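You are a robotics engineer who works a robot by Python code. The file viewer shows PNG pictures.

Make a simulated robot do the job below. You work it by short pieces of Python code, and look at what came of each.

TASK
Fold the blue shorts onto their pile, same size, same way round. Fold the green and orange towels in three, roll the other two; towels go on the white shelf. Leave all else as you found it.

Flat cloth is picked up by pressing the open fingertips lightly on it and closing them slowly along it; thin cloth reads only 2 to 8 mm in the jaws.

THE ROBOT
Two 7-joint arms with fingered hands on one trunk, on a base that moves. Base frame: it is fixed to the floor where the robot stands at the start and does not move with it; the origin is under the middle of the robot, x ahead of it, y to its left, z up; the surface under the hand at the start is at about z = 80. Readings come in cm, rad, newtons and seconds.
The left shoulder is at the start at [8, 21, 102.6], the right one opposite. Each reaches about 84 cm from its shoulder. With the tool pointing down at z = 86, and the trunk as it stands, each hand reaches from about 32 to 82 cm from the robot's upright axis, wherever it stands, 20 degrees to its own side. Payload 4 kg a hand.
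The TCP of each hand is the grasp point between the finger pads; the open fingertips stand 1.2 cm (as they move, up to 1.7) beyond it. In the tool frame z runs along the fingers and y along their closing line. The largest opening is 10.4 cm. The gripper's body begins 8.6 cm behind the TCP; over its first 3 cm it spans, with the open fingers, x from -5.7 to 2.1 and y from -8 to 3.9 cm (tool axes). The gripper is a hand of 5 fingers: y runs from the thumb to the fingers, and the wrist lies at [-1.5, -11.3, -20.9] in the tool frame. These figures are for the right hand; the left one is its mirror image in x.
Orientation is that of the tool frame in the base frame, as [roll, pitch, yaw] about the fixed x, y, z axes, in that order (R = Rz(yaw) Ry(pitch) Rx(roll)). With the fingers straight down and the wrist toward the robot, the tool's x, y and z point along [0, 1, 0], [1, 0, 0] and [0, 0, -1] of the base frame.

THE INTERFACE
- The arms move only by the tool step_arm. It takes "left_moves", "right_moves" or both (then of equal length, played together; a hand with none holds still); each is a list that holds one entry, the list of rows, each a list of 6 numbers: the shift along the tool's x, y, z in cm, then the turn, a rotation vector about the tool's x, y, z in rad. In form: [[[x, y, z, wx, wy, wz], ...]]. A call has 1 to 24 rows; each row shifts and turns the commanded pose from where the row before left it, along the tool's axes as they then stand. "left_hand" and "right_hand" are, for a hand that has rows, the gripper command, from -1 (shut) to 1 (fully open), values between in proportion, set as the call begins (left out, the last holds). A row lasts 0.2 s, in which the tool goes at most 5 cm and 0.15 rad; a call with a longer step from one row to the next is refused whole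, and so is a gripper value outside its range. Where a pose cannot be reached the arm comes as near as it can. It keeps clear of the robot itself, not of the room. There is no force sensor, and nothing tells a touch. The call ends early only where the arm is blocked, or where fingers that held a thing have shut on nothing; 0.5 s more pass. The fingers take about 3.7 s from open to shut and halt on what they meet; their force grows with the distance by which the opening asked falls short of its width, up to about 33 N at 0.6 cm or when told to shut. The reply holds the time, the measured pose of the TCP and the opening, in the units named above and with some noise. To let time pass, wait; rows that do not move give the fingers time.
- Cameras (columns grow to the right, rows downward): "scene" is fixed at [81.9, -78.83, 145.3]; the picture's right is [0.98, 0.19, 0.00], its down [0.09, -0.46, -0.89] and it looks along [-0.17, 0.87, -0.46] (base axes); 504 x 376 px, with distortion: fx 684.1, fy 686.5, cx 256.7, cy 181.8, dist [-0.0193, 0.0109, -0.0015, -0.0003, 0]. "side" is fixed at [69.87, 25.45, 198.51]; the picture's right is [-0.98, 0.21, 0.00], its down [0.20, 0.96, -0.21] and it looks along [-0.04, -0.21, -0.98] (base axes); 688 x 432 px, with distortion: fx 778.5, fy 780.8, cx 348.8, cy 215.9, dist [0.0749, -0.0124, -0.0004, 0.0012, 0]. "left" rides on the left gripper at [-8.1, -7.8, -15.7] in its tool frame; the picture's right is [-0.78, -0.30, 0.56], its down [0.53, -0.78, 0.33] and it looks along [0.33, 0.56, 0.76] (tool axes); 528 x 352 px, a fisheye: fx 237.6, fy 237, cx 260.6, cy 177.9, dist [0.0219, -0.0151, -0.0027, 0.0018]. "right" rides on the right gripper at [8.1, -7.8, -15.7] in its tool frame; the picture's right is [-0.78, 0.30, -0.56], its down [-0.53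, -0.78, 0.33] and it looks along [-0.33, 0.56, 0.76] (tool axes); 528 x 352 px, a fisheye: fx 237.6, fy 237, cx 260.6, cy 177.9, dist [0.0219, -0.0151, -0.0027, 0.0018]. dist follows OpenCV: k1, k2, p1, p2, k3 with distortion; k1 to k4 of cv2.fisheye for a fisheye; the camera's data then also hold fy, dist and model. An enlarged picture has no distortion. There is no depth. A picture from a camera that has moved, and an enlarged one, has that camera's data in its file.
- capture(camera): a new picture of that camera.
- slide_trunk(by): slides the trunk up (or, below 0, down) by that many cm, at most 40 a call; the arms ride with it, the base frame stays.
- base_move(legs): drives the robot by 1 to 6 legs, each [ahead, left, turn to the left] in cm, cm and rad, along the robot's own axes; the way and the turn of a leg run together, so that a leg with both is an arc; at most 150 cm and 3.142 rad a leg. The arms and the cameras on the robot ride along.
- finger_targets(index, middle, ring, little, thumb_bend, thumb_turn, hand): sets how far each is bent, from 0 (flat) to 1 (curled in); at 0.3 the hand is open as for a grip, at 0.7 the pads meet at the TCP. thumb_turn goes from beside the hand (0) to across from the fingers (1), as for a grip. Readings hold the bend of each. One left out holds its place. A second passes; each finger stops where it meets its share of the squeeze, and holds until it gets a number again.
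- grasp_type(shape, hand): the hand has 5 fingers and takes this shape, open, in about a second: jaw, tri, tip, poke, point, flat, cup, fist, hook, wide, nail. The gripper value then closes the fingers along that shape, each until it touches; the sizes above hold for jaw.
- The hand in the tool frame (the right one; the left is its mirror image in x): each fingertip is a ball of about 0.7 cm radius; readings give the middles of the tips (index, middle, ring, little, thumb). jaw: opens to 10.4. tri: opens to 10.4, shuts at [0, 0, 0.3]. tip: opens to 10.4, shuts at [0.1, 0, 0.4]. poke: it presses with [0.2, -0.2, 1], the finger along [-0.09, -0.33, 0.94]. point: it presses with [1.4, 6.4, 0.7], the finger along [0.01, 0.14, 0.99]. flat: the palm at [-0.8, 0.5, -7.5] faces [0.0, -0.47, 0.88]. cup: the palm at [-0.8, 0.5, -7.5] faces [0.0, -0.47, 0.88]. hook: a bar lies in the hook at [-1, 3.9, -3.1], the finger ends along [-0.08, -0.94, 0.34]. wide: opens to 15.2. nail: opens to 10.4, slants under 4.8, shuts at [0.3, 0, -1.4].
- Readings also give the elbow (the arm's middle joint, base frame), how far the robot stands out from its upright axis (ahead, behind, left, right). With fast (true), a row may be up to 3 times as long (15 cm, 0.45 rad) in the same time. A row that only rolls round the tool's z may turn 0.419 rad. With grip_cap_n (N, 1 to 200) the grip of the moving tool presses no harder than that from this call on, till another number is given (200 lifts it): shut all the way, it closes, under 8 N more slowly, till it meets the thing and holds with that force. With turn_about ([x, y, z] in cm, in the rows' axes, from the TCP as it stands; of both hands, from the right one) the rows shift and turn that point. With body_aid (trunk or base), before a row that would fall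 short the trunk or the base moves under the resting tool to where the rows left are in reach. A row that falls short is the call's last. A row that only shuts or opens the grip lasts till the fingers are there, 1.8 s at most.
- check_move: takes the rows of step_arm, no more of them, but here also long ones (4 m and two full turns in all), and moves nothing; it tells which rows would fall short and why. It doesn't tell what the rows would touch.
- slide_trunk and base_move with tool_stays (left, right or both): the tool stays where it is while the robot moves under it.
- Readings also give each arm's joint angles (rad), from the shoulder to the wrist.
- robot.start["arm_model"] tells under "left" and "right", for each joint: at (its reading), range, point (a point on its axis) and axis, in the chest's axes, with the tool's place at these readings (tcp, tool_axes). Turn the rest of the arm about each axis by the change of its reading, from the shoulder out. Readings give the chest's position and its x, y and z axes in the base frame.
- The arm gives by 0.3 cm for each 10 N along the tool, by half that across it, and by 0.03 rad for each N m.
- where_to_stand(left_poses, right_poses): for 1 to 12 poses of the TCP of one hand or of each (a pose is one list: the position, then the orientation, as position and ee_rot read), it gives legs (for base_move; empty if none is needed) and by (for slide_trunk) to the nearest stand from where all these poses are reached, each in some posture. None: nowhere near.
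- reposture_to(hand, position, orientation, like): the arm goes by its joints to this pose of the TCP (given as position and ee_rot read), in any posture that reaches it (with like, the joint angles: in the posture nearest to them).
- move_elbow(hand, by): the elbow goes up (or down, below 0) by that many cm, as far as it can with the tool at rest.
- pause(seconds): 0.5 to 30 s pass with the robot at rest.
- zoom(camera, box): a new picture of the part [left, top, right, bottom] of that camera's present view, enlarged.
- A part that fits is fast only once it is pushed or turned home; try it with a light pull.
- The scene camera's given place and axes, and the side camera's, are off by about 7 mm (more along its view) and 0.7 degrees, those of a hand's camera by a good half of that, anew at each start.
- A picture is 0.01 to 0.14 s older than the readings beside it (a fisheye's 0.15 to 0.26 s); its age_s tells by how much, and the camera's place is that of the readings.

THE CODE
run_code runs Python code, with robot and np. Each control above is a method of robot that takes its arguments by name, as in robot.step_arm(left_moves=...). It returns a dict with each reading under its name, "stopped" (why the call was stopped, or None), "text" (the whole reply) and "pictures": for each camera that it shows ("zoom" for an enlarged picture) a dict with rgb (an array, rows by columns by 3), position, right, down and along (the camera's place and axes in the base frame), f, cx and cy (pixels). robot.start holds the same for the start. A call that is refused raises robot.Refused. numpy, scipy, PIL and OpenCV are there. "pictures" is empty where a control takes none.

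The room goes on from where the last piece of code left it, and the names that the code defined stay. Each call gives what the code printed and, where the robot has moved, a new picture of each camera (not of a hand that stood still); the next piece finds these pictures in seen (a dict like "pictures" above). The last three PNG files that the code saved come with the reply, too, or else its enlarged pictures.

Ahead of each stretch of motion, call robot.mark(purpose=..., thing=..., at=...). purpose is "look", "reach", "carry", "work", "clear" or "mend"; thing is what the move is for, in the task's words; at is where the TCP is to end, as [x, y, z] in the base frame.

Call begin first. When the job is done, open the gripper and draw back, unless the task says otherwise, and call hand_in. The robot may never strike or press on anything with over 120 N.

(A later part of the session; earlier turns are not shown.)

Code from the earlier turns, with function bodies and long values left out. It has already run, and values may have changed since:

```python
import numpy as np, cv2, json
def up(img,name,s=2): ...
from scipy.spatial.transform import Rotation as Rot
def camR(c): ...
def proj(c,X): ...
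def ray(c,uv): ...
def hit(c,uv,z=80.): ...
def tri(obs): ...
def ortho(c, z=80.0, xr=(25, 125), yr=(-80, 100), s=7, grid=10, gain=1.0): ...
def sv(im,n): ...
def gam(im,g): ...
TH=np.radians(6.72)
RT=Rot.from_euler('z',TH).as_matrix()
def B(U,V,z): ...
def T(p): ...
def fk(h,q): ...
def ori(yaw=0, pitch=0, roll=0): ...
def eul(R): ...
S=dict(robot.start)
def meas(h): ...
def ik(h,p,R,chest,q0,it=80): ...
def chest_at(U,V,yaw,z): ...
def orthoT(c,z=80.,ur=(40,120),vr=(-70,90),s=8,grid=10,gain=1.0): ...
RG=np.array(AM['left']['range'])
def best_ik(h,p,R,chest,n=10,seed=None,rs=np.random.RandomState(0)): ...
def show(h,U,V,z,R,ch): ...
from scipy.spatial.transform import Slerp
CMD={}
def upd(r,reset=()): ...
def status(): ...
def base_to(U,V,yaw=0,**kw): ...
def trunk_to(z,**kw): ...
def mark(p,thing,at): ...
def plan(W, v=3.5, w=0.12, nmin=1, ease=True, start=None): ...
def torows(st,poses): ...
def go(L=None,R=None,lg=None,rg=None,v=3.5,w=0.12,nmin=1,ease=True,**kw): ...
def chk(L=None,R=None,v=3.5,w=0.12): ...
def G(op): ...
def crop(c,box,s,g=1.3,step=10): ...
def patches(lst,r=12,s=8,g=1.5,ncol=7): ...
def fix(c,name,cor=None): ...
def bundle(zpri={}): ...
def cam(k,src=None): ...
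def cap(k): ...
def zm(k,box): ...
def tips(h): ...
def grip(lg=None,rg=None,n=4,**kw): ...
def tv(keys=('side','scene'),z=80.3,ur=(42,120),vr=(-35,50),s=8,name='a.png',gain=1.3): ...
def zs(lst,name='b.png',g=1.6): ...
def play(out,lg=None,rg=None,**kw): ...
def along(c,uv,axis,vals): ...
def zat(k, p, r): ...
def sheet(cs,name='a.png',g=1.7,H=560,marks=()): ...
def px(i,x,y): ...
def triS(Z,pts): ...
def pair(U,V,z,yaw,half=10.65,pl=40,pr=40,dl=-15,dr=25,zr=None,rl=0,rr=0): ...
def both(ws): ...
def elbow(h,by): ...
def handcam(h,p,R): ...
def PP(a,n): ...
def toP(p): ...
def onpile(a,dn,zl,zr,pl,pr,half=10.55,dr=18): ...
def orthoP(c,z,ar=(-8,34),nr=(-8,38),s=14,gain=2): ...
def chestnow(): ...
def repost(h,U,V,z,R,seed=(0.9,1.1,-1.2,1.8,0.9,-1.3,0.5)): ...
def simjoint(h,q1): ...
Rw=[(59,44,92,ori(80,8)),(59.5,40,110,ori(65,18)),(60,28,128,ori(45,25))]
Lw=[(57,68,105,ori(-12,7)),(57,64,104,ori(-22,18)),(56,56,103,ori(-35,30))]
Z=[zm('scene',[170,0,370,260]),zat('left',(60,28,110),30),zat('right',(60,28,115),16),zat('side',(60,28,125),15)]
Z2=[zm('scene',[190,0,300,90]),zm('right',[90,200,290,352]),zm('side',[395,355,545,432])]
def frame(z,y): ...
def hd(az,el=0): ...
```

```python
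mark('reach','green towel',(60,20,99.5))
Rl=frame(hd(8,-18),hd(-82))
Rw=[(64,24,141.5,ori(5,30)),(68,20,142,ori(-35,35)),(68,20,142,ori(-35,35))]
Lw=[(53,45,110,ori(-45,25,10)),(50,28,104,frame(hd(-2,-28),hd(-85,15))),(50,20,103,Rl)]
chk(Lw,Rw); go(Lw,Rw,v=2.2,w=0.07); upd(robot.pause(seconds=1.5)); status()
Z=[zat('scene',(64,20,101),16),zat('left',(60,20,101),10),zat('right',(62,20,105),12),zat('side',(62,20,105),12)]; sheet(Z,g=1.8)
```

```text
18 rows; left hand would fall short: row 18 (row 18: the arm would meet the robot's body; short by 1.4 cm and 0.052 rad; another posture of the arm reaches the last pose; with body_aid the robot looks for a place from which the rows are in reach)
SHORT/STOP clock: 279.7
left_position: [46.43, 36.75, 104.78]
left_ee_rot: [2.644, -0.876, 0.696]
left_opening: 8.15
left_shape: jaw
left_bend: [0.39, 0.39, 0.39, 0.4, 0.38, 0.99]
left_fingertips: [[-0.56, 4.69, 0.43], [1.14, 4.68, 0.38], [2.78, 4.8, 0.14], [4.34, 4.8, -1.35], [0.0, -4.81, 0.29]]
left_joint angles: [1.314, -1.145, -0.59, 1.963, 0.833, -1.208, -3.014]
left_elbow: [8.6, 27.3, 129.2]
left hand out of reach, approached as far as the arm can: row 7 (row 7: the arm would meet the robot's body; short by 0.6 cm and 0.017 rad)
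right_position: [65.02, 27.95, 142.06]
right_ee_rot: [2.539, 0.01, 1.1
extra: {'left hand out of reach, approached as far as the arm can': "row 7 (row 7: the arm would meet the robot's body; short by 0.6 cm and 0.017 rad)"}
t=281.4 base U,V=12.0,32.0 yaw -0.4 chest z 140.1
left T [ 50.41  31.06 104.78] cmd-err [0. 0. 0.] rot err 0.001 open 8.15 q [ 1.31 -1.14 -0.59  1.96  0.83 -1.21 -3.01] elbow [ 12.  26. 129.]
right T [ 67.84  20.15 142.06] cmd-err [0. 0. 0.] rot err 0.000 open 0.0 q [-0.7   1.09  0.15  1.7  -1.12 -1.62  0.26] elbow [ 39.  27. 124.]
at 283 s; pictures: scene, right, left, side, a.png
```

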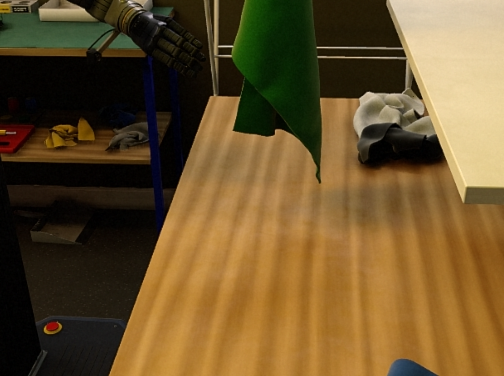

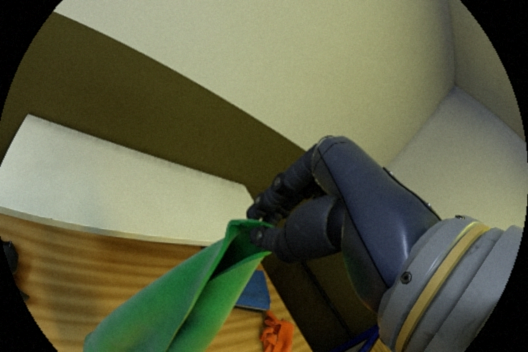

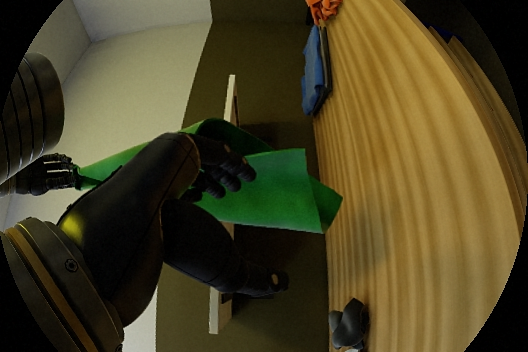

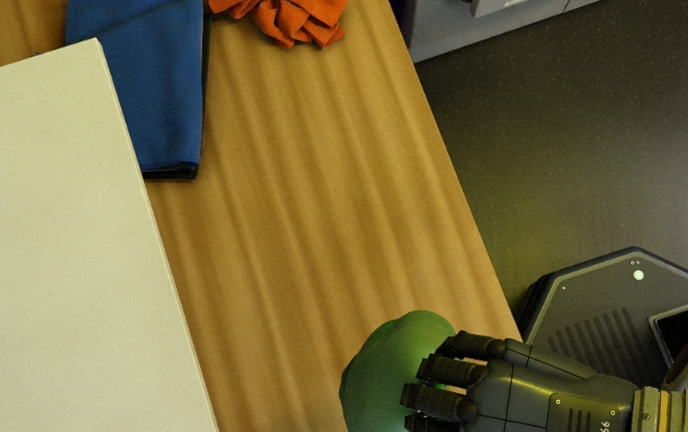

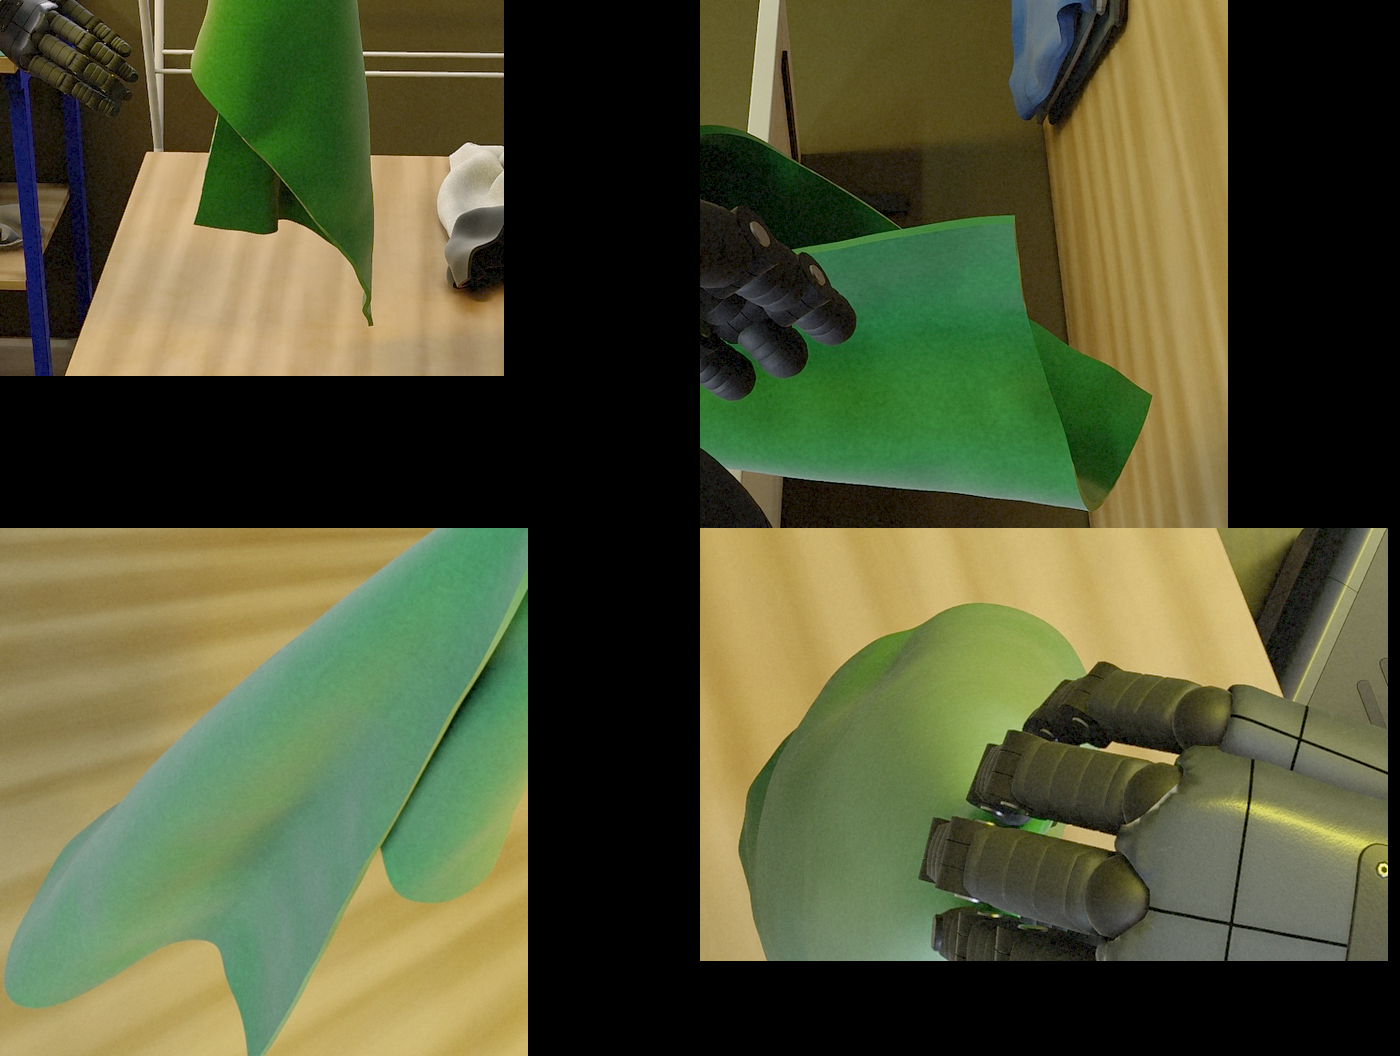

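```python
C1,e=triS(Z,{0:(195,224),1:(1015,215)}); print(C1,e)
print('edge up',triS(Z,{0:(218,110),1:(800,247)}), along(Z[1],px(1,800,247),0,[58,59,60,61]).tolist())
print('short edge',along(Z[0],(275,232),1,[20,23,26]).tolist(), along(Z[1],px(1,1028,318),0,[62,64,66]).tolist())
print('diag',triS(Z,{0:(371,325),1:(1152,396)}))
def allik(h,p,R,ch=None,n=40,rs=np.random.RandomState(1)):
    out=[]
    for i in range(n):
        q0=RG[:,0]+(RG[:,1]-RG[:,0])*rs.uniform(.15,.85,7)
        q,e,pts=ik(h,B(*p),R,ch or chestnow(),q0,60)
        if e<0.1: out.append((np.minimum(q-RG[:,0],RG[:,1]-q).min(),q,T(pts[3])))
    return sorted(out,key=lambda a:-a[0])
Rl=frame(hd(8,-18),hd(-82))
for m,q,el in allik('left',(52,21,103),Rl)[:12]: print(round(m,2),q,el.round(0))
```

```text
[59.2 17.7 98.6] [0.16, 0.16]
edge up (array([ 61.2,  18.3, 108. ]), [0.53, 0.53]) [[58.0, 20.0, 107.2], [59.0, 19.4, 107.3], [60.0, 18.8, 107.4], [61.0, 18.2, 107.5]]
short edge [[65.8, 20.0, 97.2], [65.7, 23.0, 95.8], [65.5, 26.0, 94.5]] [[62.0, 21.0, 97.6], [64.0, 20.0, 97.1], [66.0, 19.0, 96.6]]
diag (array([74.2, 20.1, 88.1]), [0.31, 0.31])
0.97 [-0.38 -0.1  -0.67  1.6  -1.24 -0.56 -0.12] [ 16.  56. 110.]
0.96 [-0.83 -0.08 -0.27  1.6  -1.22 -0.6  -0.09] [ 18.  56. 110.]
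0.96 [ 0.09 -0.18 -1.04  1.6  -1.28 -0.46 -0.19] [ 14.  54. 111.]
0.88 [ 0.3  -0.27 -1.14  1.6  -1.32 -0.36 -0.25] [ 11.  52. 111.]
0.59 [ 0.53  0.32 -1.98  1.6  -1.04 -0.91  0.12] [ 28.  59. 112.]
0.58 [ 0.35  0.48 -1.98  1.6  -0.93 -1.06  0.24] [ 33.  59. 114.]
0.57 [ 0.64 -0.58 -1.13  1.6  -0.86 -0.04 -1.04] [  5.  44. 115.]
0.56 [ 0.65 -0.59 -1.13  1.6  -0.63 -0.03 -1.29] [  5.  44. 116.]
0.56 [ 0.65 -0.59 -1.12  1.6  -0.54 -0.03 -1.38] [  5.  44. 116.]
0.56 [ 0.66 -0.59 -1.12  1.6  -0.48 -0.03 -1.44] [  5.  44. 116.]
0.55 [ 0.26  0.58 -2.01  1.6  -0.86 -1.14  0.31] [ 36.  59. 115.]
0.54 [ 0.67 -0.61 -1.12  1.6   0.22 -0.03 -2.16] [  5.  43. 116.]
at 283 s; pictures: none, as the robot has not moved
```

```python
status()
```

```text
t=281.4 base U,V=12.0,32.0 yaw -0.4 chest z 140.1
left T [ 50.41  31.06 104.78] cmd-err [0. 0. 0.] rot err 0.001 open 8.15 q [ 1.31 -1.14 -0.59  1.96  0.83 -1.21 -3.01] elbow [ 12.  26. 129.]
right T [ 67.84  20.15 142.06] cmd-err [0. 0. 0.] rot err 0.000 open 0.0 q [-0.7   1.09  0.15  1.7  -1.12 -1.62  0.26] elbow [ 39.  27. 124.]
at 283 s; pictures: none, as the robot has not moved
```

```python
Z=[cap(k) for k in ('scene','side','left','right')]
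sheet(Z,'a.png',1.4,marks=[(59.2,17.7,98.6),(74.2,20.1,88.1)])
print(RG)
```

```text
[[-1.87  1.87]
 [-1.15  2.16]
 [-2.57  2.57]
 [ 0.03  2.57]
 [-2.86  2.86]
 [-2.01  2.01]
 [-3.    3.  ]]
at 283 s; pictures: a.png
```

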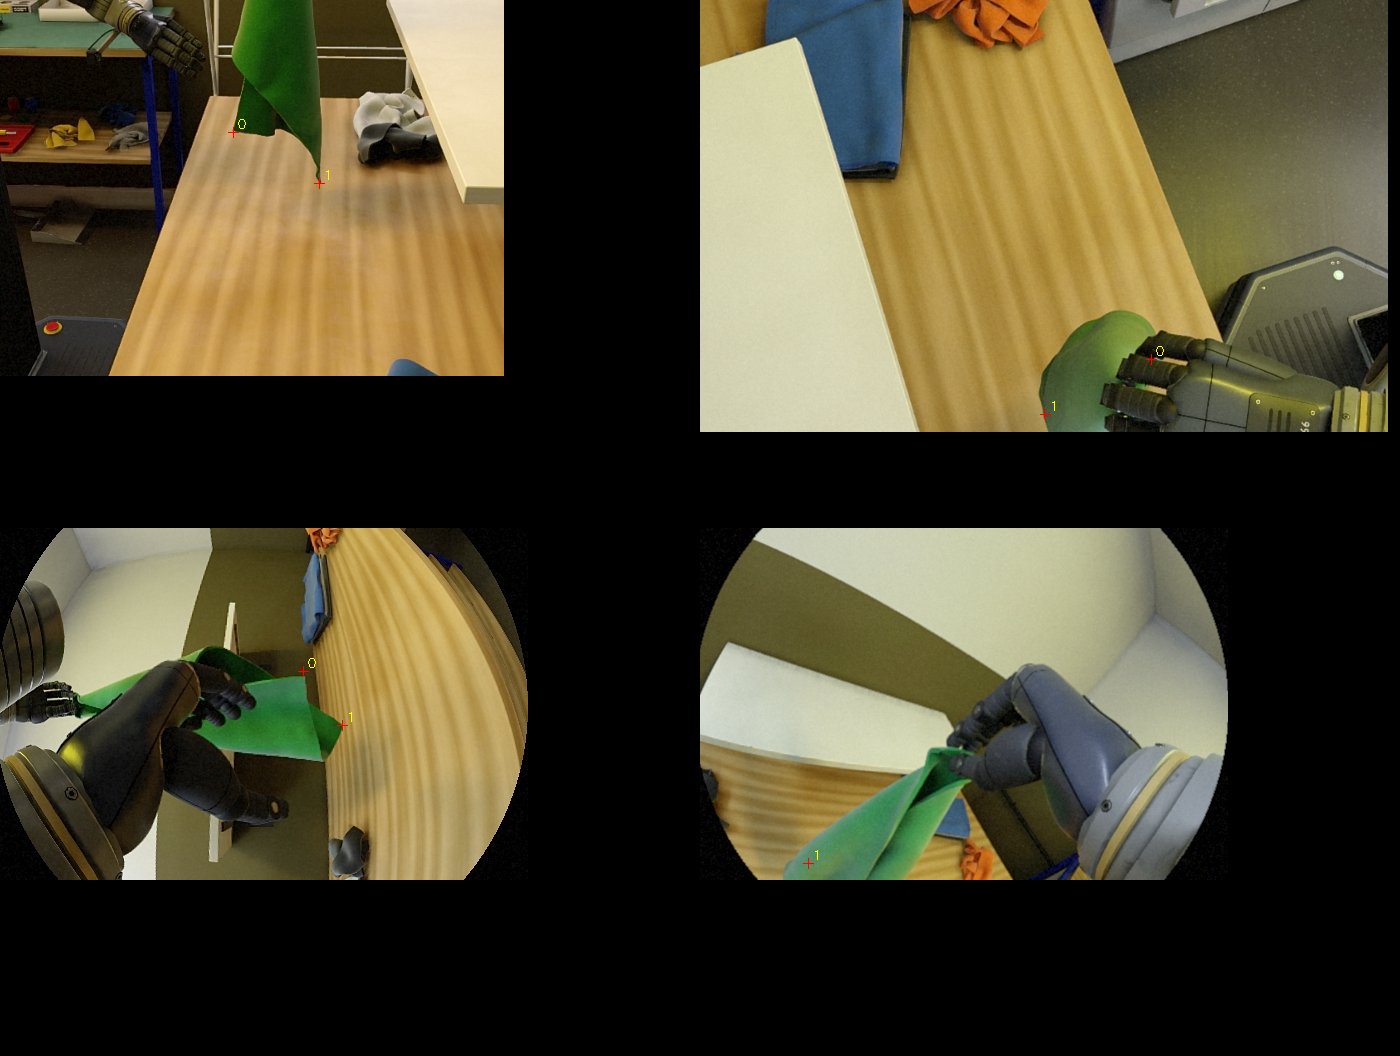

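```python
Rl=frame(hd(8,-18),hd(-82))
for p in [(52,21,103),(50,21,103),(48,22,104)]:
    sols=allik('left',p,Rl,n=30)
    print(p)
    for m,q,e in sols[:4]:
        print(round(m,2),q.round(2),e.round(0)); simjoint('left',q)
tips('left')
```

```text
(52, 21, 103)
0.96 [-0.71 -0.09 -0.38  1.6  -1.22 -0.59 -0.1 ] [ 17.  56. 110.]
[ 50.  31. 105.] [ 12.  26. 129.] | [39. 30. 94.] [  5.  32. 124.] | [34. 37. 87.] [  1.  40. 120.] | [37. 43. 86.] [  2.  48. 117.] | [45. 43. 88.] [  6.  54. 114.] | [52. 35. 95.] [ 12.  57. 112.] | [ 52.  21. 103.] [ 17.  56. 110.] | 
0.96 [-0.07 -0.14 -0.93  1.6  -1.26 -0.5  -0.16] [ 15.  55. 111.]
[ 50.  31. 105.] [ 12.  26. 129.] | [44. 30. 96.] [  7.  31. 125.] | [40. 33. 91.] [  4.  37. 121.] | [42. 37. 89.] [  4.  43. 117.] | [47. 37. 91.] [  6.  48. 114.] | [52. 31. 96.] [ 10.  53. 112.] | [ 52.  21. 103.] [ 15.  55. 111.] | 
0.9 [ 0.27 -0.25 -1.13  1.6  -1.31 -0.38 -0.24] [ 12.  52. 111.]
[ 50.  31. 105.] [ 12.  26. 129.] | [45. 30. 97.] [  8.  30. 125.] | [43. 32. 92.] [  6.  34. 121.] | [45. 35. 91.] [  5.  39. 118.] | [49. 35. 93.] [  6.  44. 115.] | [52. 30. 98.] [  8.  49. 113.] | [ 52.  21. 103.] [ 12.  52. 111.] | 
0.84 [ 0.37 -0.31 -1.16  1.6  -1.33 -0.32 -0.29] [ 10.  51. 112.]
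[ 50.  31. 105.] [ 12.  26. 129.] | [46. 30. 97.] [  8.  29. 125.] | [44. 32. 93.] [  6.  34. 122.] | [45. 35. 91.] [  5.  38. 119.] | [49. 35. 94.] [  5.  43. 116.] | [53. 30. 98.] [  7.  47. 114.] | [ 52.  21. 103.] [ 10.  51. 112.] | 
(50, 21, 103)
0.94 [-0.1  -0.2  -0.92  1.62 -1.33 -0.52 -0.12] [ 13.  55. 111.]
[ 50.  31. 105.] [ 12.  26. 129.] | [43. 29. 96.] [  7.  31. 125.] | [39. 33. 91.] [  4.  36. 121.] | [40. 37. 89.] [  3.  43. 117.] | [45. 37. 91.] [  5.  48. 115.] | [50. 31. 96.] [  8.  53. 112.] | [ 50.  21. 103.] [ 13.  55. 111.] | 
0.94 [-0.61 -0.12 -0.51  1.62 -1.28 -0.62 -0.07] [ 16.  57. 111.]
[ 50.  31. 105.] [ 12.  26. 129.] | [40. 30. 94.] [  5.  32. 125.] | [34. 35. 88.] [  2.  40. 121.] | [36. 41. 86.] [  2.  47. 117.] | [44. 42. 89.] [  5.  53. 114.] | [50. 34. 95.] [ 11.  57. 112.] | [ 50.  21. 103.] [ 16.  57. 111.] | 
0.93 [-0.93 -0.11 -0.23  1.62 -1.26 -0.66 -0.05] [ 17.  57. 111.]
[ 50.  31. 105.] [ 12.  26. 129.] | [38. 30. 93.] [  4.  33. 125.] | [32. 38. 87.] [  0.  41. 120.] | [35. 45. 85.] [  1.  50. 117.] | [43. 45. 88.] [  6.  56. 114.] | [50. 36. 94.] [ 12.  59. 112.] | [ 50.  21. 103.] [ 17.  57. 111.] | 
0.49 [ 0.6  -0.66 -1.06  1.62 -0.32  0.01 -1.64] [  3.  44. 117.]
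[ 50.  31. 105.] [ 12.  26. 129.] | [ 49.  30. 100.] [  9.  28. 127.] | [48. 30. 97.] [  6.  31. 125.] | [48. 30. 95.] [  5.  34. 123.] | [49. 29. 96.] [  4.  37. 121.] | [51. 26. 99.] [  3.  40. 119.] | [ 50.  21. 103.] [  3.  44. 117.] | 
(48, 22, 104)
0.87 [-0.96 -0.17 -0.25  1.7  -1.26 -0.71 -0.05] [ 17.  59. 111.]
[ 50.  31. 105.] [ 12.  26. 129.] | [38. 30. 94.] [  4.  33. 125.] | [31. 37. 87.] [ -0.  41. 121.] | [34. 44. 86.] [  1.  50. 117.] | [42. 45. 89.] [  5.  57. 115.] | [49. 36. 95.] [ 11.  60. 112.] | [ 48.  22. 104.] [ 17.  59. 111.] | 
0.87 [-0.35 -0.23 -0.73  1.7  -1.33 -0.58 -0.11] [ 13.  57. 111.]
[ 50.  31. 105.] [ 12.  26. 129.] | [41. 29. 96.] [  6.  31. 125.] | [36. 34. 90.] [  2.  38. 121.] | [38. 39. 88.] [  2.  45. 118.] | [43. 39. 91.] [  4.  51. 115.] | [48. 33. 96.] [  8.  55. 113.] | [ 48.  22. 104.] [ 13.  57. 111.] | 
0.87 [-0.66 -0.19 -0.5   1.7  -1.29 -0.66 -0.08] [ 15.  58. 111.]
[ 50.  31. 105.] [ 12.  26. 129.] | [40. 30. 95.] [  5.  32. 125.] | [34. 35. 89.] [  1.  40. 121.] | [36. 41. 87.] [  1.  47. 118.] | [42. 42. 90.] [  4.  54. 115.] | [48. 35. 96.] [  9.  58. 113.] | [ 48.  22. 104.] [ 15.  58. 111.] | 
0.52 [-1.35 -0.16  0.08  1.7  -1.23 -0.77 -0.02] [ 19.  59. 111.]
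[ 50.  31. 105.] [ 12.  26. 129.] | [35. 30. 93.] [  3.  34. 125.] | [28. 40. 86.] [ -1.  44. 121.] | [32. 49. 85.] [  0.  54. 117.] | [42. 49. 89.] [  6.  60. 115.] | [50. 38. 95.] [ 13.  62. 112.] | [ 48.  22. 104.] [ 19.  59. 111.] |
at 283 s; pictures: none, as the robot has not moved
```

```python
mark('reach','green towel',(52,21,103))
repost('left',52,21,103,Rl,seed=(0.15,-0.2,-1.06,1.6,-1.29,-0.44,-0.2))
status(); tips('left')
Z=[zat('scene',(60,18,100),14),cap('left'),zat('left',(60,18,99),9),cap('side')]
sheet(Z,'a.png',1.5,marks=[(59.2,17.7,98.6),(65.7,22,96),(61,18.3,108)])
```

```text
left [ 0.14 -0.2  -1.07  1.6  -1.29 -0.44 -0.2 ] 0.01 [ 13.  54. 111.]
t=287.9 base U,V=12.0,32.0 yaw -0.4 chest z 140.1
left T [ 52.04  21.04 103.02] cmd-err [0. 0. 0.] rot err 0.000 open 8.18 q [ 0.13 -0.19 -1.07  1.61 -1.28 -0.46 -0.2 ] elbow [ 13.  54. 111.]
right T [ 67.83  20.13 142.07] cmd-err [-0.01 -0.02  0.01] rot err 0.000 open 0.0 q [-0.7   1.09  0.15  1.7  -1.12 -1.62  0.26] elbow [ 39.  27. 124.]
at 288 s; pictures: scene, left, side, a.png
```

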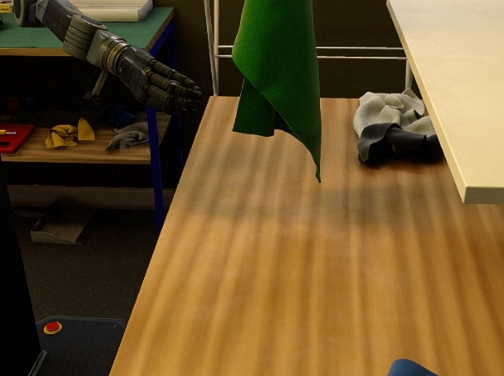

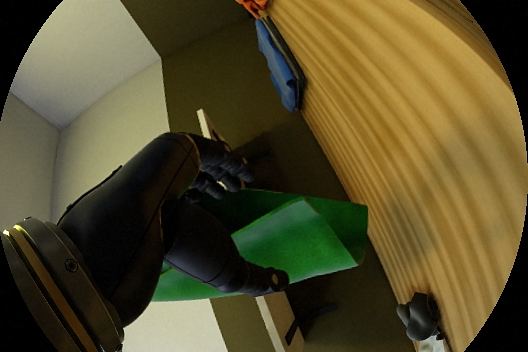

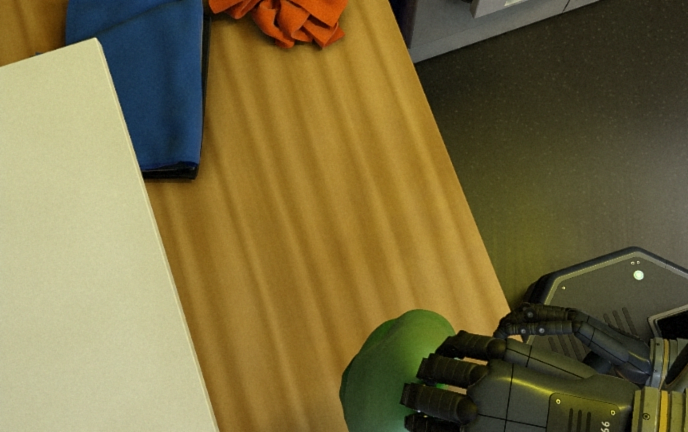

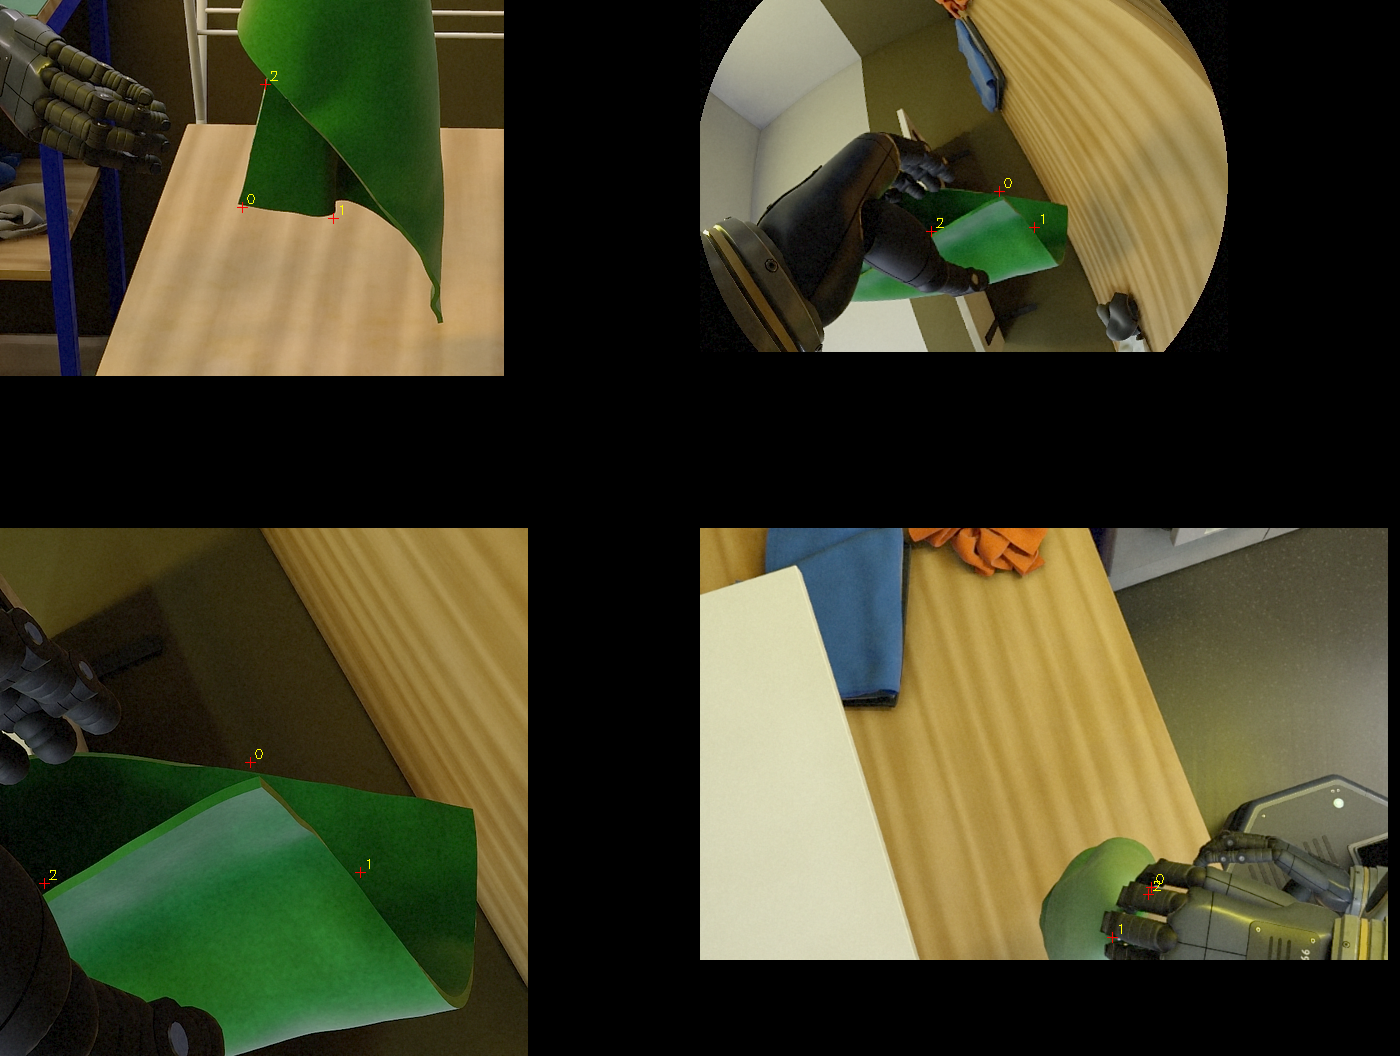

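```python
c1,e=triS(Z,{0:(238,205),2:(261,780)}); print(c1,e)
print('tip',triS(Z,{0:(441,321),2:(473,809)}))
# long edge: left px (45,895) vs scene line (238,205)-(268,78)
for t in (0.4,0.55,0.7,0.85,1.0):
    print('long',t,triS(Z,{0:(238+30*t,205-127*t),2:(45,895)}))
for x,y in ((260,209),(280,211),(300,214),(320,216),(333,214)):
    print('short',triS(Z,{0:(x,y),2:(345,862)}),triS(Z,{0:(x,y),2:(455,1005)}))
print(tips('left'))
```

```text
[58.8 18.6 98.5] [0.07, 0.07]
tip (array([74.2, 20.1, 88.2]), [0.18, 0.18])
long 0.4 (array([ 59.4,  18.4, 105.2]), [2.51, 2.51])
long 0.55 (array([ 59.9,  18.5, 106. ]), [1.86, 1.86])
long 0.7 (array([ 60.3,  18.6, 106.7]), [1.21, 1.21])
long 0.85 (array([ 60.7,  18.7, 107.5]), [0.57, 0.57])
long 1.0 (array([ 61.2,  18.7, 108.2]), [0.07, 0.07])
short (array([60.1, 22.1, 96.8]), [0.24, 0.24]) (array([59.6, 27.2, 95.2]), [0.88, 0.88])
short (array([61.6, 21.9, 96.7]), [0.16, 0.16]) (array([61.2, 27.3, 95. ]), [0.84, 0.84])
short (array([63.2, 21.7, 96.6]), [0.12, 0.12]) (array([62.8, 27.4, 94.8]), [0.84, 0.84])
short (array([64.7, 21.5, 96.5]), [0.05, 0.05]) (array([64.4, 27.5, 94.5]), [0.8, 0.8])
short (array([65.7, 21.4, 96.5]), [0.13, 0.13]) (array([65.4, 27.6, 94.5]), [0.65, 0.65])
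[[ 52.93  16.43 102.36]
 [ 53.41  16.51 103.99]
 [ 53.71  16.44 105.62]
 [ 52.8   16.31 107.57]
 [ 51.63  25.85 102.92]]
at 288 s; pictures: none, as the robot has not moved
```

```python
s_=np.array([.877,.397,-.274]); l_=np.array([.24,.01,.97])
P=c1+2.7*s_+2.1*l_; print(P)
Rl2=frame(hd(14,-16),hd(-76))
chk(L=[(*P,Rl2)])
mark('reach','green towel',tuple(P))
go(L=[(56,19,101.3,Rl2),(*P,Rl2)],lg=G(6.5),v=2.0)
status()
Z=[zat('scene',(60,18,100),12),zat('left',tuple(P),8)]
sheet(Z,'a.png',1.6,marks=[tuple(P)])
```

```text
[61.67 19.69 99.8 ]
5 rows; every row is in reach
t=290.2 base U,V=12.0,32.0 yaw -0.4 chest z 140.1
left T [61.61 19.66 99.84] cmd-err [-0.06 -0.04  0.04] rot err 0.002 open 6.64 q [-0.07  0.35 -1.23  1.23 -1.13 -0.78  0.25] elbow [ 30.  54. 112.]
right T [ 67.83  20.13 142.07] cmd-err [-0.01 -0.02  0.01] rot err 0.000 open 0.0 q [-0.7   1.09  0.15  1.71 -1.12 -1.62  0.26] elbow [ 39.  27. 124.]
at 290 s; pictures: scene, left, side, a.png
```

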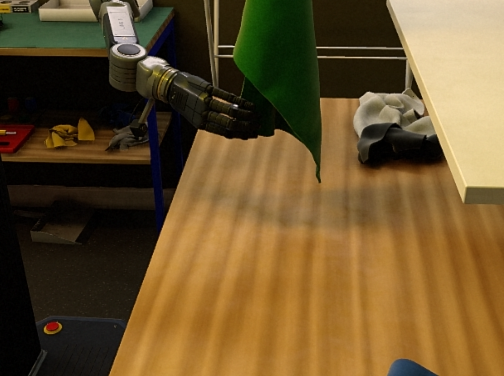

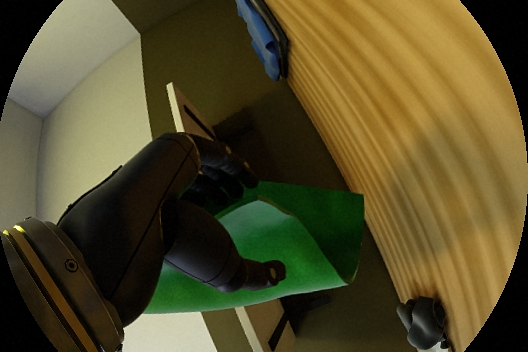

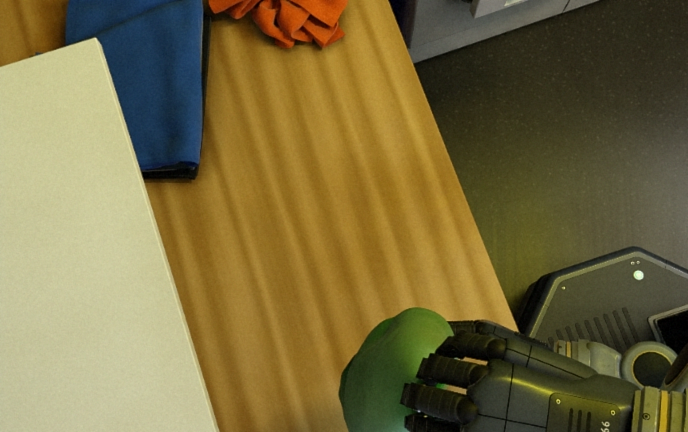

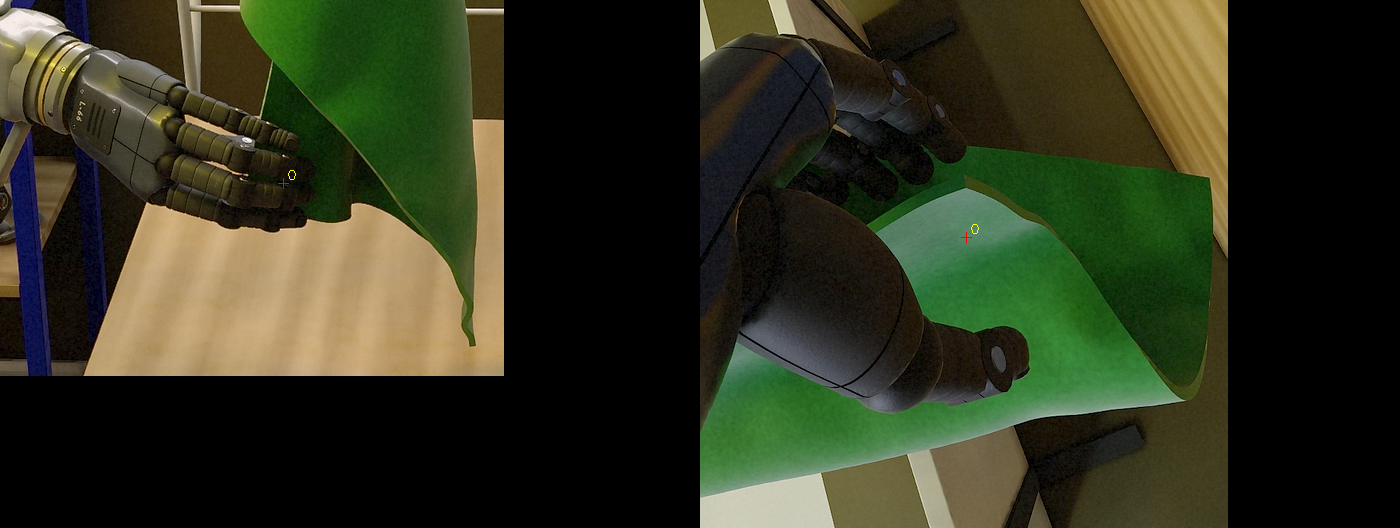

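```python
mark('reach','green towel',tuple(P))
grip(lg=-1,n=3,grip_cap_n=20)
status()
Z=[zat('scene',(60,18,100),12),zat('left',tuple(P),8)]
sheet(Z,'a.png',1.6)
```

```text
t=293.5 base U,V=12.0,32.0 yaw -0.4 chest z 140.1
left T [61.6  19.65 99.85] cmd-err [-0.07 -0.05  0.05] rot err 0.002 open 0.0 q [-0.07  0.35 -1.23  1.23 -1.13 -0.78  0.25] elbow [ 30.  54. 112.]
right T [ 67.82  20.13 142.08] cmd-err [-0.02 -0.02  0.02] rot err 0.000 open 0.0 q [-0.7   1.09  0.15  1.71 -1.12 -1.62  0.26] elbow [ 39.  27. 124.]
at 294 s; pictures: scene, left, side, a.png
```

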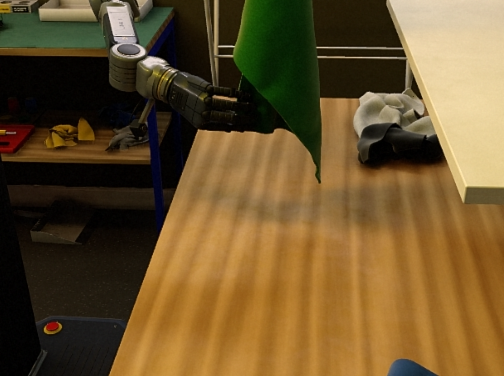

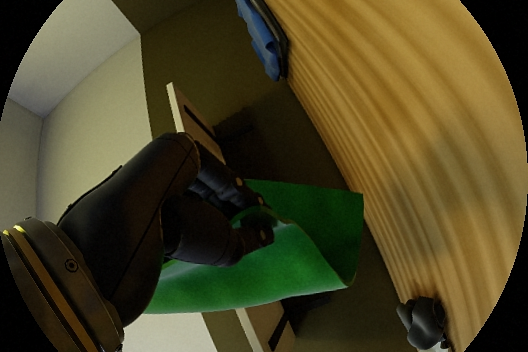

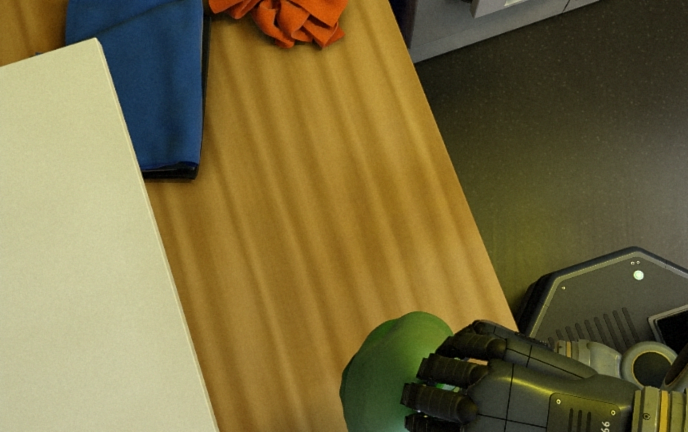

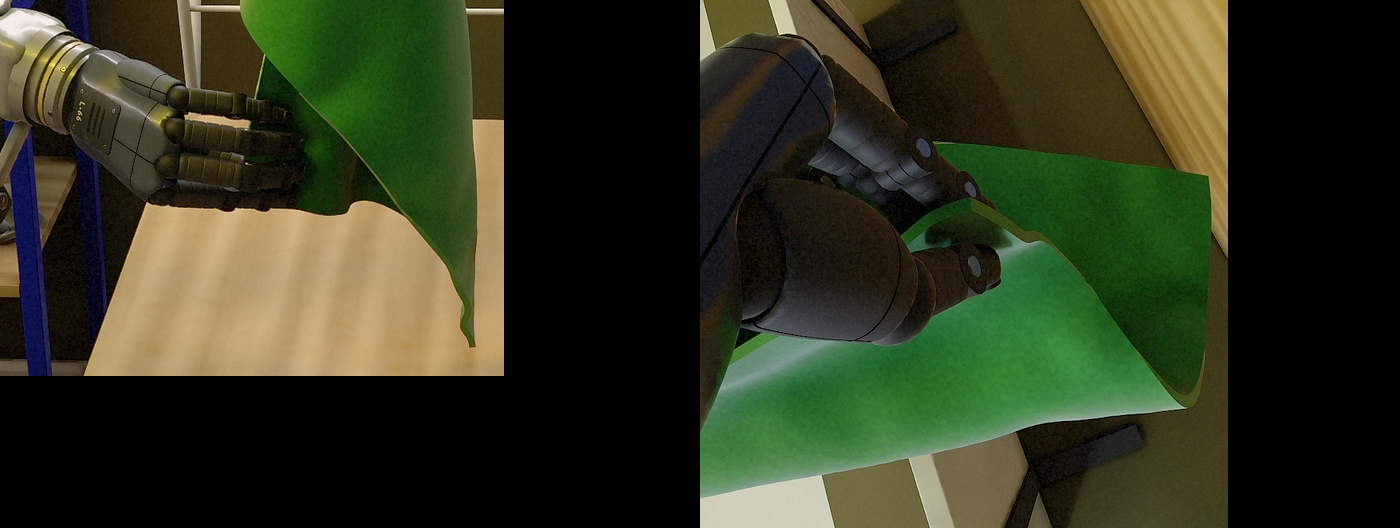

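```python
def chest_at(U,V,z,yaw=0):
    cp,cR=chestnow(); x,y,h=S['robot x, y, heading']
    Rz=Rot.from_euler('z',np.radians(yaw)+TH-h).as_matrix()
    p=Rz@(cp-[x,y,0])+B(U,V,0); p[2]=z
    return p,Rz@cR
def simpath(h,ws,q0=None,ch=None,start=None,every=4,quiet=False):
    ch=ch or chestnow(); q=np.array(S[h+'_joint angles']) if q0 is None else np.array(q0)
    out=plan({h:ws},start={h:start} if start else None)[h]; mm=9; me=0
    for i,(p,R) in enumerate(out):
        q,e,pts=ik(h,p,R,ch,q,30); m=np.minimum(q-RG[:,0],RG[:,1]-q).min(); mm=min(mm,m); me=max(me,e)
        if not quiet and (i%every==0 or i==len(out)-1): print(' ',T(p).round(0),q.round(2),'e%.1f'%e,'elbow',T(pts[3]).round(0))
    return q,mm,me
def slerp(R1,R2,t): return Slerp([0,1],Rot.from_matrix(np.array([R1,R2])))(t).as_matrix()
def spread(L1,R1,n=4,lift=3,dist=None):
    l0,r0=T(CMD['left'][0]),T(CMD['right'][0]); l1,r1=np.array(L1[:3]),np.array(R1[:3])
    d0,d1=l0-r0,l1-r1; Ls=[];Rs=[]
    a=np.arccos(d0@d1/np.linalg.norm(d0)/np.linalg.norm(d1))
    for t in np.linspace(0,1,n+1)[1:]:
        d=(np.sin((1-t)*a)*d0+np.sin(t*a)*d1)/np.sin(a); d*=1-0.06*np.sin(np.pi*t)
        c=(1-t)*(l0+r0)/2+t*(l1+r1)/2+[0,0,lift*np.sin(np.pi*t)]
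        Ls.append((*(c+d/2),slerp(CMD['left'][1],L1[3],t))); Rs.append((*(c-d/2),slerp(CMD['right'][1],R1[3],t)))
    return Ls,Rs
for yl,pl in ((-110,35),(-125,20),(-140,10)):
    Ls,Rs=spread((52,50,119,ori(yl,pl)),(52,7,119,ori(25,15)))
    print(yl,pl); q,mm,me=simpath('left',Ls+[(42,50,112,ori(yl,pl)),(42,50,100,ori(yl,pl))],every=6)
    chk(L=Ls,R=Rs)
print('right'); simpath('right',Rs+[(42,7,112,ori(25,15)),(42,7,100,ori(25,15))])
```

```text
-110 35
  [ 61.  21. 100.] [ 0.08  0.27 -1.26  1.32 -1.1  -0.66  0.14] e0.0 elbow [ 28.  55. 111.]
  [ 57.  36. 108.] [ 0.57  0.02 -0.61  1.91  0.86 -1.29 -1.78] e0.0 elbow [ 19.  53. 110.]
  [ 53.  48. 116.] [ 0.77  0.63 -0.56  1.5   1.64 -1.99 -1.42] e0.1 elbow [ 31.  65. 115.]
  [ 42.  50. 111.] [ 1.39  0.61 -1.29  1.59  1.89 -1.99 -1.52] e0.0 elbow [ 21.  70. 115.]
  [ 42.  50. 100.] [ 1.4   0.52 -1.4   1.29  1.68 -1.94 -1.89] e0.0 elbow [ 21.  67. 114.]
16 rows; every row is in reach
-125 20
  [ 61.  21. 100.] [ 0.08  0.28 -1.26  1.32 -1.08 -0.67  0.11] e0.0 elbow [ 28.  55. 111.]
  [ 57.  36. 108.] [ 1.02  1.06 -1.89  1.92  1.03 -0.56 -1.  ] e0.0 elbow [ 33.  76. 126.]
  [ 53.  48. 116.] [ 1.02  1.41 -1.61  1.51  2.31 -1.41 -1.72] e0.0 elbow [ 34.  79. 135.]
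  [ 42.  50. 111.] [ 1.2   1.3  -1.81  1.67  2.26 -1.52 -1.78] e0.0 elbow [ 29.  80. 133.]
  [ 42.  50. 100.] [ 1.15  1.1  -1.97  1.43  2.11 -1.45 -1.99] e0.0 elbow [ 30.  78. 127.]
16 rows; every row is in reach
-140 10
  [ 61.  21. 100.] [ 0.08  0.28 -1.26  1.32 -1.07 -0.67  0.1 ] e0.0 elbow [ 28.  55. 111.]
  [ 57.  36. 107.] [ 0.98  1.01 -1.81  1.92  0.99 -0.72 -1.1 ] e0.0 elbow [ 33.  75. 125.]
  [ 53.  48. 116.] [ 0.92  1.42 -1.55  1.54  2.14 -1.5  -1.75] e0.0 elbow [ 37.  77. 136.]
  [ 42.  50. 112.] [ 1.07  1.33 -1.73  1.73  2.11 -1.61 -1.77] e0.0 elbow [ 33.  79. 133.]
  [ 42.  50. 100.] [ 1.03  1.13 -1.93  1.52  1.92 -1.49 -1.97] e0.0 elbow [ 33.  77. 128.]
16 rows; every row is in reach
right
  [ 67.  19. 142.] [-0.69  1.08  0.18  1.77 -1.06 -1.63  0.17] e0.0 elbow [ 40.  27. 124.]
  [ 61.  10. 137.] [-0.5   1.1   0.52  2.17 -0.5  -1.94 -0.54] e0.0 elbow [ 42.  24. 125.]
  [ 55.   7. 125.] [-0.65  1.35  1.37  2.29 -0.52 -1.99 -1.53] e0.3 elbow [ 42.  30. 133.]
  [ 46.   7. 115.] [-0.35  1.6   2.03  2.38 -0.72 -1.99 -2.5 ] e0.1 elbow [ 47.  23. 142.]
  [ 42.   7. 105.] [-0.06  1.41  2.49  2.23 -0.6  -1.91 -2.95] e0.0 elbow [ 50.  14. 137.]
  [ 42.   7. 100.] [-0.11  1.24  2.55  2.08 -0.44 -1.89 -2.9 ] e0.5 elbow [ 49.  15. 132.]
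at 294 s; pictures: scene, side
```

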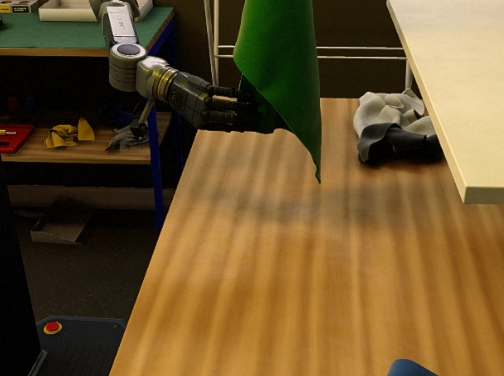

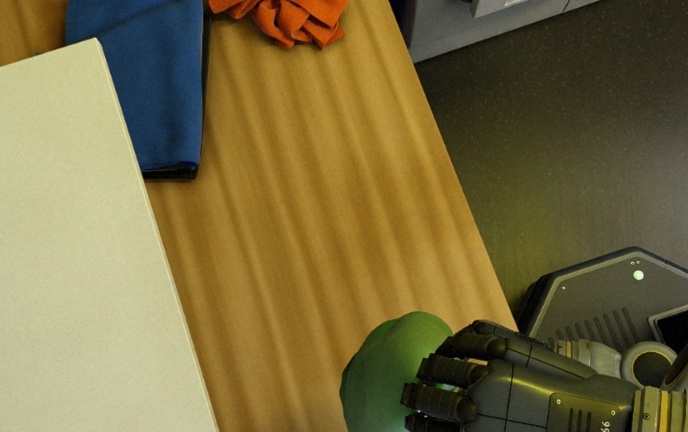

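```python
def fam(h,p,R,ch=None,n=40,k=8):
    sols=allik(h,p,R,ch,n=n); seenE=[]
    for m,q,e in sols:
        if all(np.abs(q-x).max()>0.6 for x in seenE):
            seenE.append(q); print('   m%.2f'%m,q.round(2),e.round(0))
            if len(seenE)>=k: break
print('now'); fam('right',tuple(T(CMD['right'][0])),CMD['right'][1])
for R_,nm in ((ori(25,15),'25,15'),(ori(45,30),'45,30'),(ori(60,30),'60,30')):
    print(nm); fam('right',(52,7,119),R_,k=4)
print(robot.check_move(right_moves=[torows(CMD['right'],[(B(*a[:3]),a[3]) for a in Rs])])['text'])
```

```text
now
   m0.66 [-1.21  1.34  0.82  1.7  -1.58 -1.1   0.15] [ 29.  38. 132.]
   m0.40 [-0.72  1.09  0.17  1.7  -1.13 -1.61  0.26] [ 39.  28. 124.]
   m0.29 [-1.48  1.87  1.36  1.7   0.79  0.54 -2.68] [ 21.  40. 149.]
   m0.06 [-0.88  1.13  0.37  1.7   1.88  1.47 -2.94] [ 36.  31. 126.]
   m0.05 [-0.23  1.15 -0.44  1.7  -0.67 -1.95  0.54] [ 46.  16. 126.]
   m0.04 [ 0.34  2.12 -1.56  1.7  -2.25  1.82 -1.43] [ 43.   0. 156.]
   m0.02 [ 0.34  2.14 -1.59  1.7   0.92 -1.8   1.72] [ 43.   0. 156.]
25,15
   m0.30 [-1.49 -0.66  1.88  2.26  1.07 -1.39 -0.19] [ 16.  -7. 116.]
   m0.30 [ 1.57  0.54 -1.14  2.26  1.02 -1.5  -0.26] [ 18.  -4. 114.]
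   m0.21 [ 1.38  0.4  -0.89  2.26 -2.2   1.63  2.79] [ 20.   0. 112.]
   m0.20 [-0.5   1.75  1.85  2.26  2.33  1.8   0.91] [ 45.  26. 146.]
45,30
   m0.52 [-1.34 -0.57  1.89  2.03  1.57 -1.36 -0.83] [ 14.  -4. 114.]
   m0.52 [-1.31 -0.63  1.82  2.03 -1.53  1.3   2.31] [ 13.  -5. 115.]
   m0.30 [ 1.56  0.37 -0.9   2.03  1.43 -1.59 -0.85] [ 18.   1. 112.]
   m0.23 [ 1.03  0.26 -0.27  2.03 -1.84  1.78  2.25] [ 22.   6. 111.]
60,30
   m0.38 [ 1.49  0.58 -0.96  1.84 -1.47  1.61  2.16] [ 19.  -5. 114.]
   m0.26 [ 1.6   1.67 -1.99  1.84 -0.16  0.76  1.36] [ 17. -19. 144.]
   m0.25 [-1.45 -0.9   1.76  1.84 -1.19  1.27  2.07] [ 15. -12. 121.]
   m0.18 [-1.44 -0.97  1.7   1.84  2.02 -1.21 -1.1 ] [ 14. -13. 123.]
every row is in reach
right fingertips at the last pose, as now bent (base frame): [[50.8, 14.0, 118.6], [51.8, 12.6, 118.4], [52.2, 10.8, 118.9], [52.8, 9.4, 120.2], [50.1, 12.3, 118.4]]
at 294 s; pictures: scene, side
```

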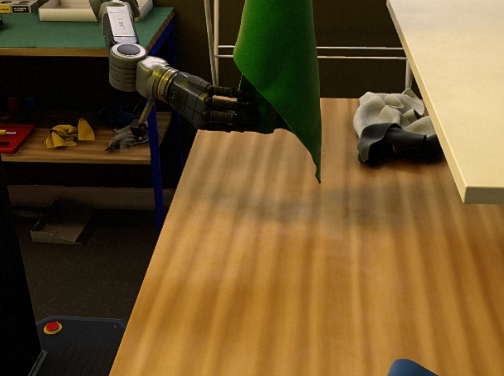

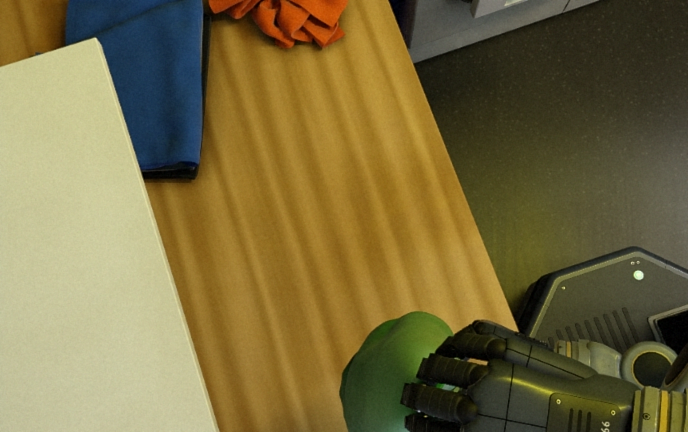

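```python
Ls,Rs=spread((50,48,118,ori(-120,25)),(50,5,118,ori(40,50)))
Ro=[ori(-15,55),ori(8,65),ori(27,60),ori(40,50)]
Rs=[(*a[:3],o) for a,o in zip(Rs,Ro)]
simpath('right',Rs,every=3); simpath('left',Ls,every=3)
chk(L=Ls,R=Rs)
mark('work','green towel',(50,26,118))
go(L=Ls,R=Rs,v=2.8)
status()
Z=[cap(k) for k in ('scene','side','left','right')]
sheet(Z,'a.png',1.4)
```

```text
[ 67.  19. 142.] [-0.69  1.04  0.15  1.77 -1.09 -1.58  0.23] e0.0 elbow [ 39.  27. 123.]
  [ 65.  15. 141.] [-0.6   0.72  0.19  2.17 -0.78 -1.32  0.09] e0.0 elbow [ 35.  21. 116.]
  [ 61.  11. 139.] [-0.31  0.34  0.37  2.41  0.05 -1.02 -0.14] e0.0 elbow [ 27.  14. 111.]
  [ 57.   7. 133.] [ 0.08  0.07  0.59  2.32  1.21 -1.06 -0.74] e0.0 elbow [ 20.  12. 110.]
  [ 53.   5. 125.] [ 0.24  0.04  0.72  2.08  1.57 -1.51 -1.04] e0.0 elbow [ 20.  12. 110.]
  [ 50.   5. 118.] [ 0.28  0.02  0.75  1.93  1.57 -1.75 -1.2 ] e0.0 elbow [ 19.  12. 110.]
  [ 61.  21. 100.] [ 0.08  0.28 -1.26  1.32 -1.09 -0.67  0.12] e0.0 elbow [ 28.  55. 111.]
  [ 59.  28. 103.] [ 0.5  -0.13 -0.95  1.77  0.29 -0.63 -1.63] e0.0 elbow [ 15.  52. 110.]
  [ 56.  35. 107.] [ 0.59  0.03 -0.72  1.93  0.74 -1.3  -1.75] e0.0 elbow [ 19.  54. 110.]
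  [ 54.  41. 111.] [ 0.66  0.35 -0.62  1.83  1.14 -1.76 -1.6 ] e0.0 elbow [ 26.  59. 111.]
  [ 52.  46. 115.] [ 0.75  0.64 -0.7   1.61  1.55 -1.99 -1.44] e0.1 elbow [ 32.  65. 115.]
  [ 50.  48. 118.] [ 0.86  0.91 -1.    1.42  1.95 -1.99 -1.39] e0.0 elbow [ 34.  71. 121.]
16 rows; every row is in reach
t=298.1 base U,V=12.0,32.0 yaw -0.4 chest z 140.1
left T [ 49.92  47.97 118.11] cmd-err [-0.08 -0.03  0.11] rot err 0.005 open 0.0 q [ 0.84  0.89 -0.95  1.43  1.93 -2.01 -1.37] elbow [ 34.  71. 120.]
right T [ 49.82   5.27 117.94] cmd-err [-0.18  0.27 -0.06] rot err 0.012 open 0.0 q [ 0.29 -0.    0.74  1.94  1.59 -1.73 -1.21] elbow [ 19.  13. 110.]
at 299 s; pictures: scene, right, left, side, a.png
```

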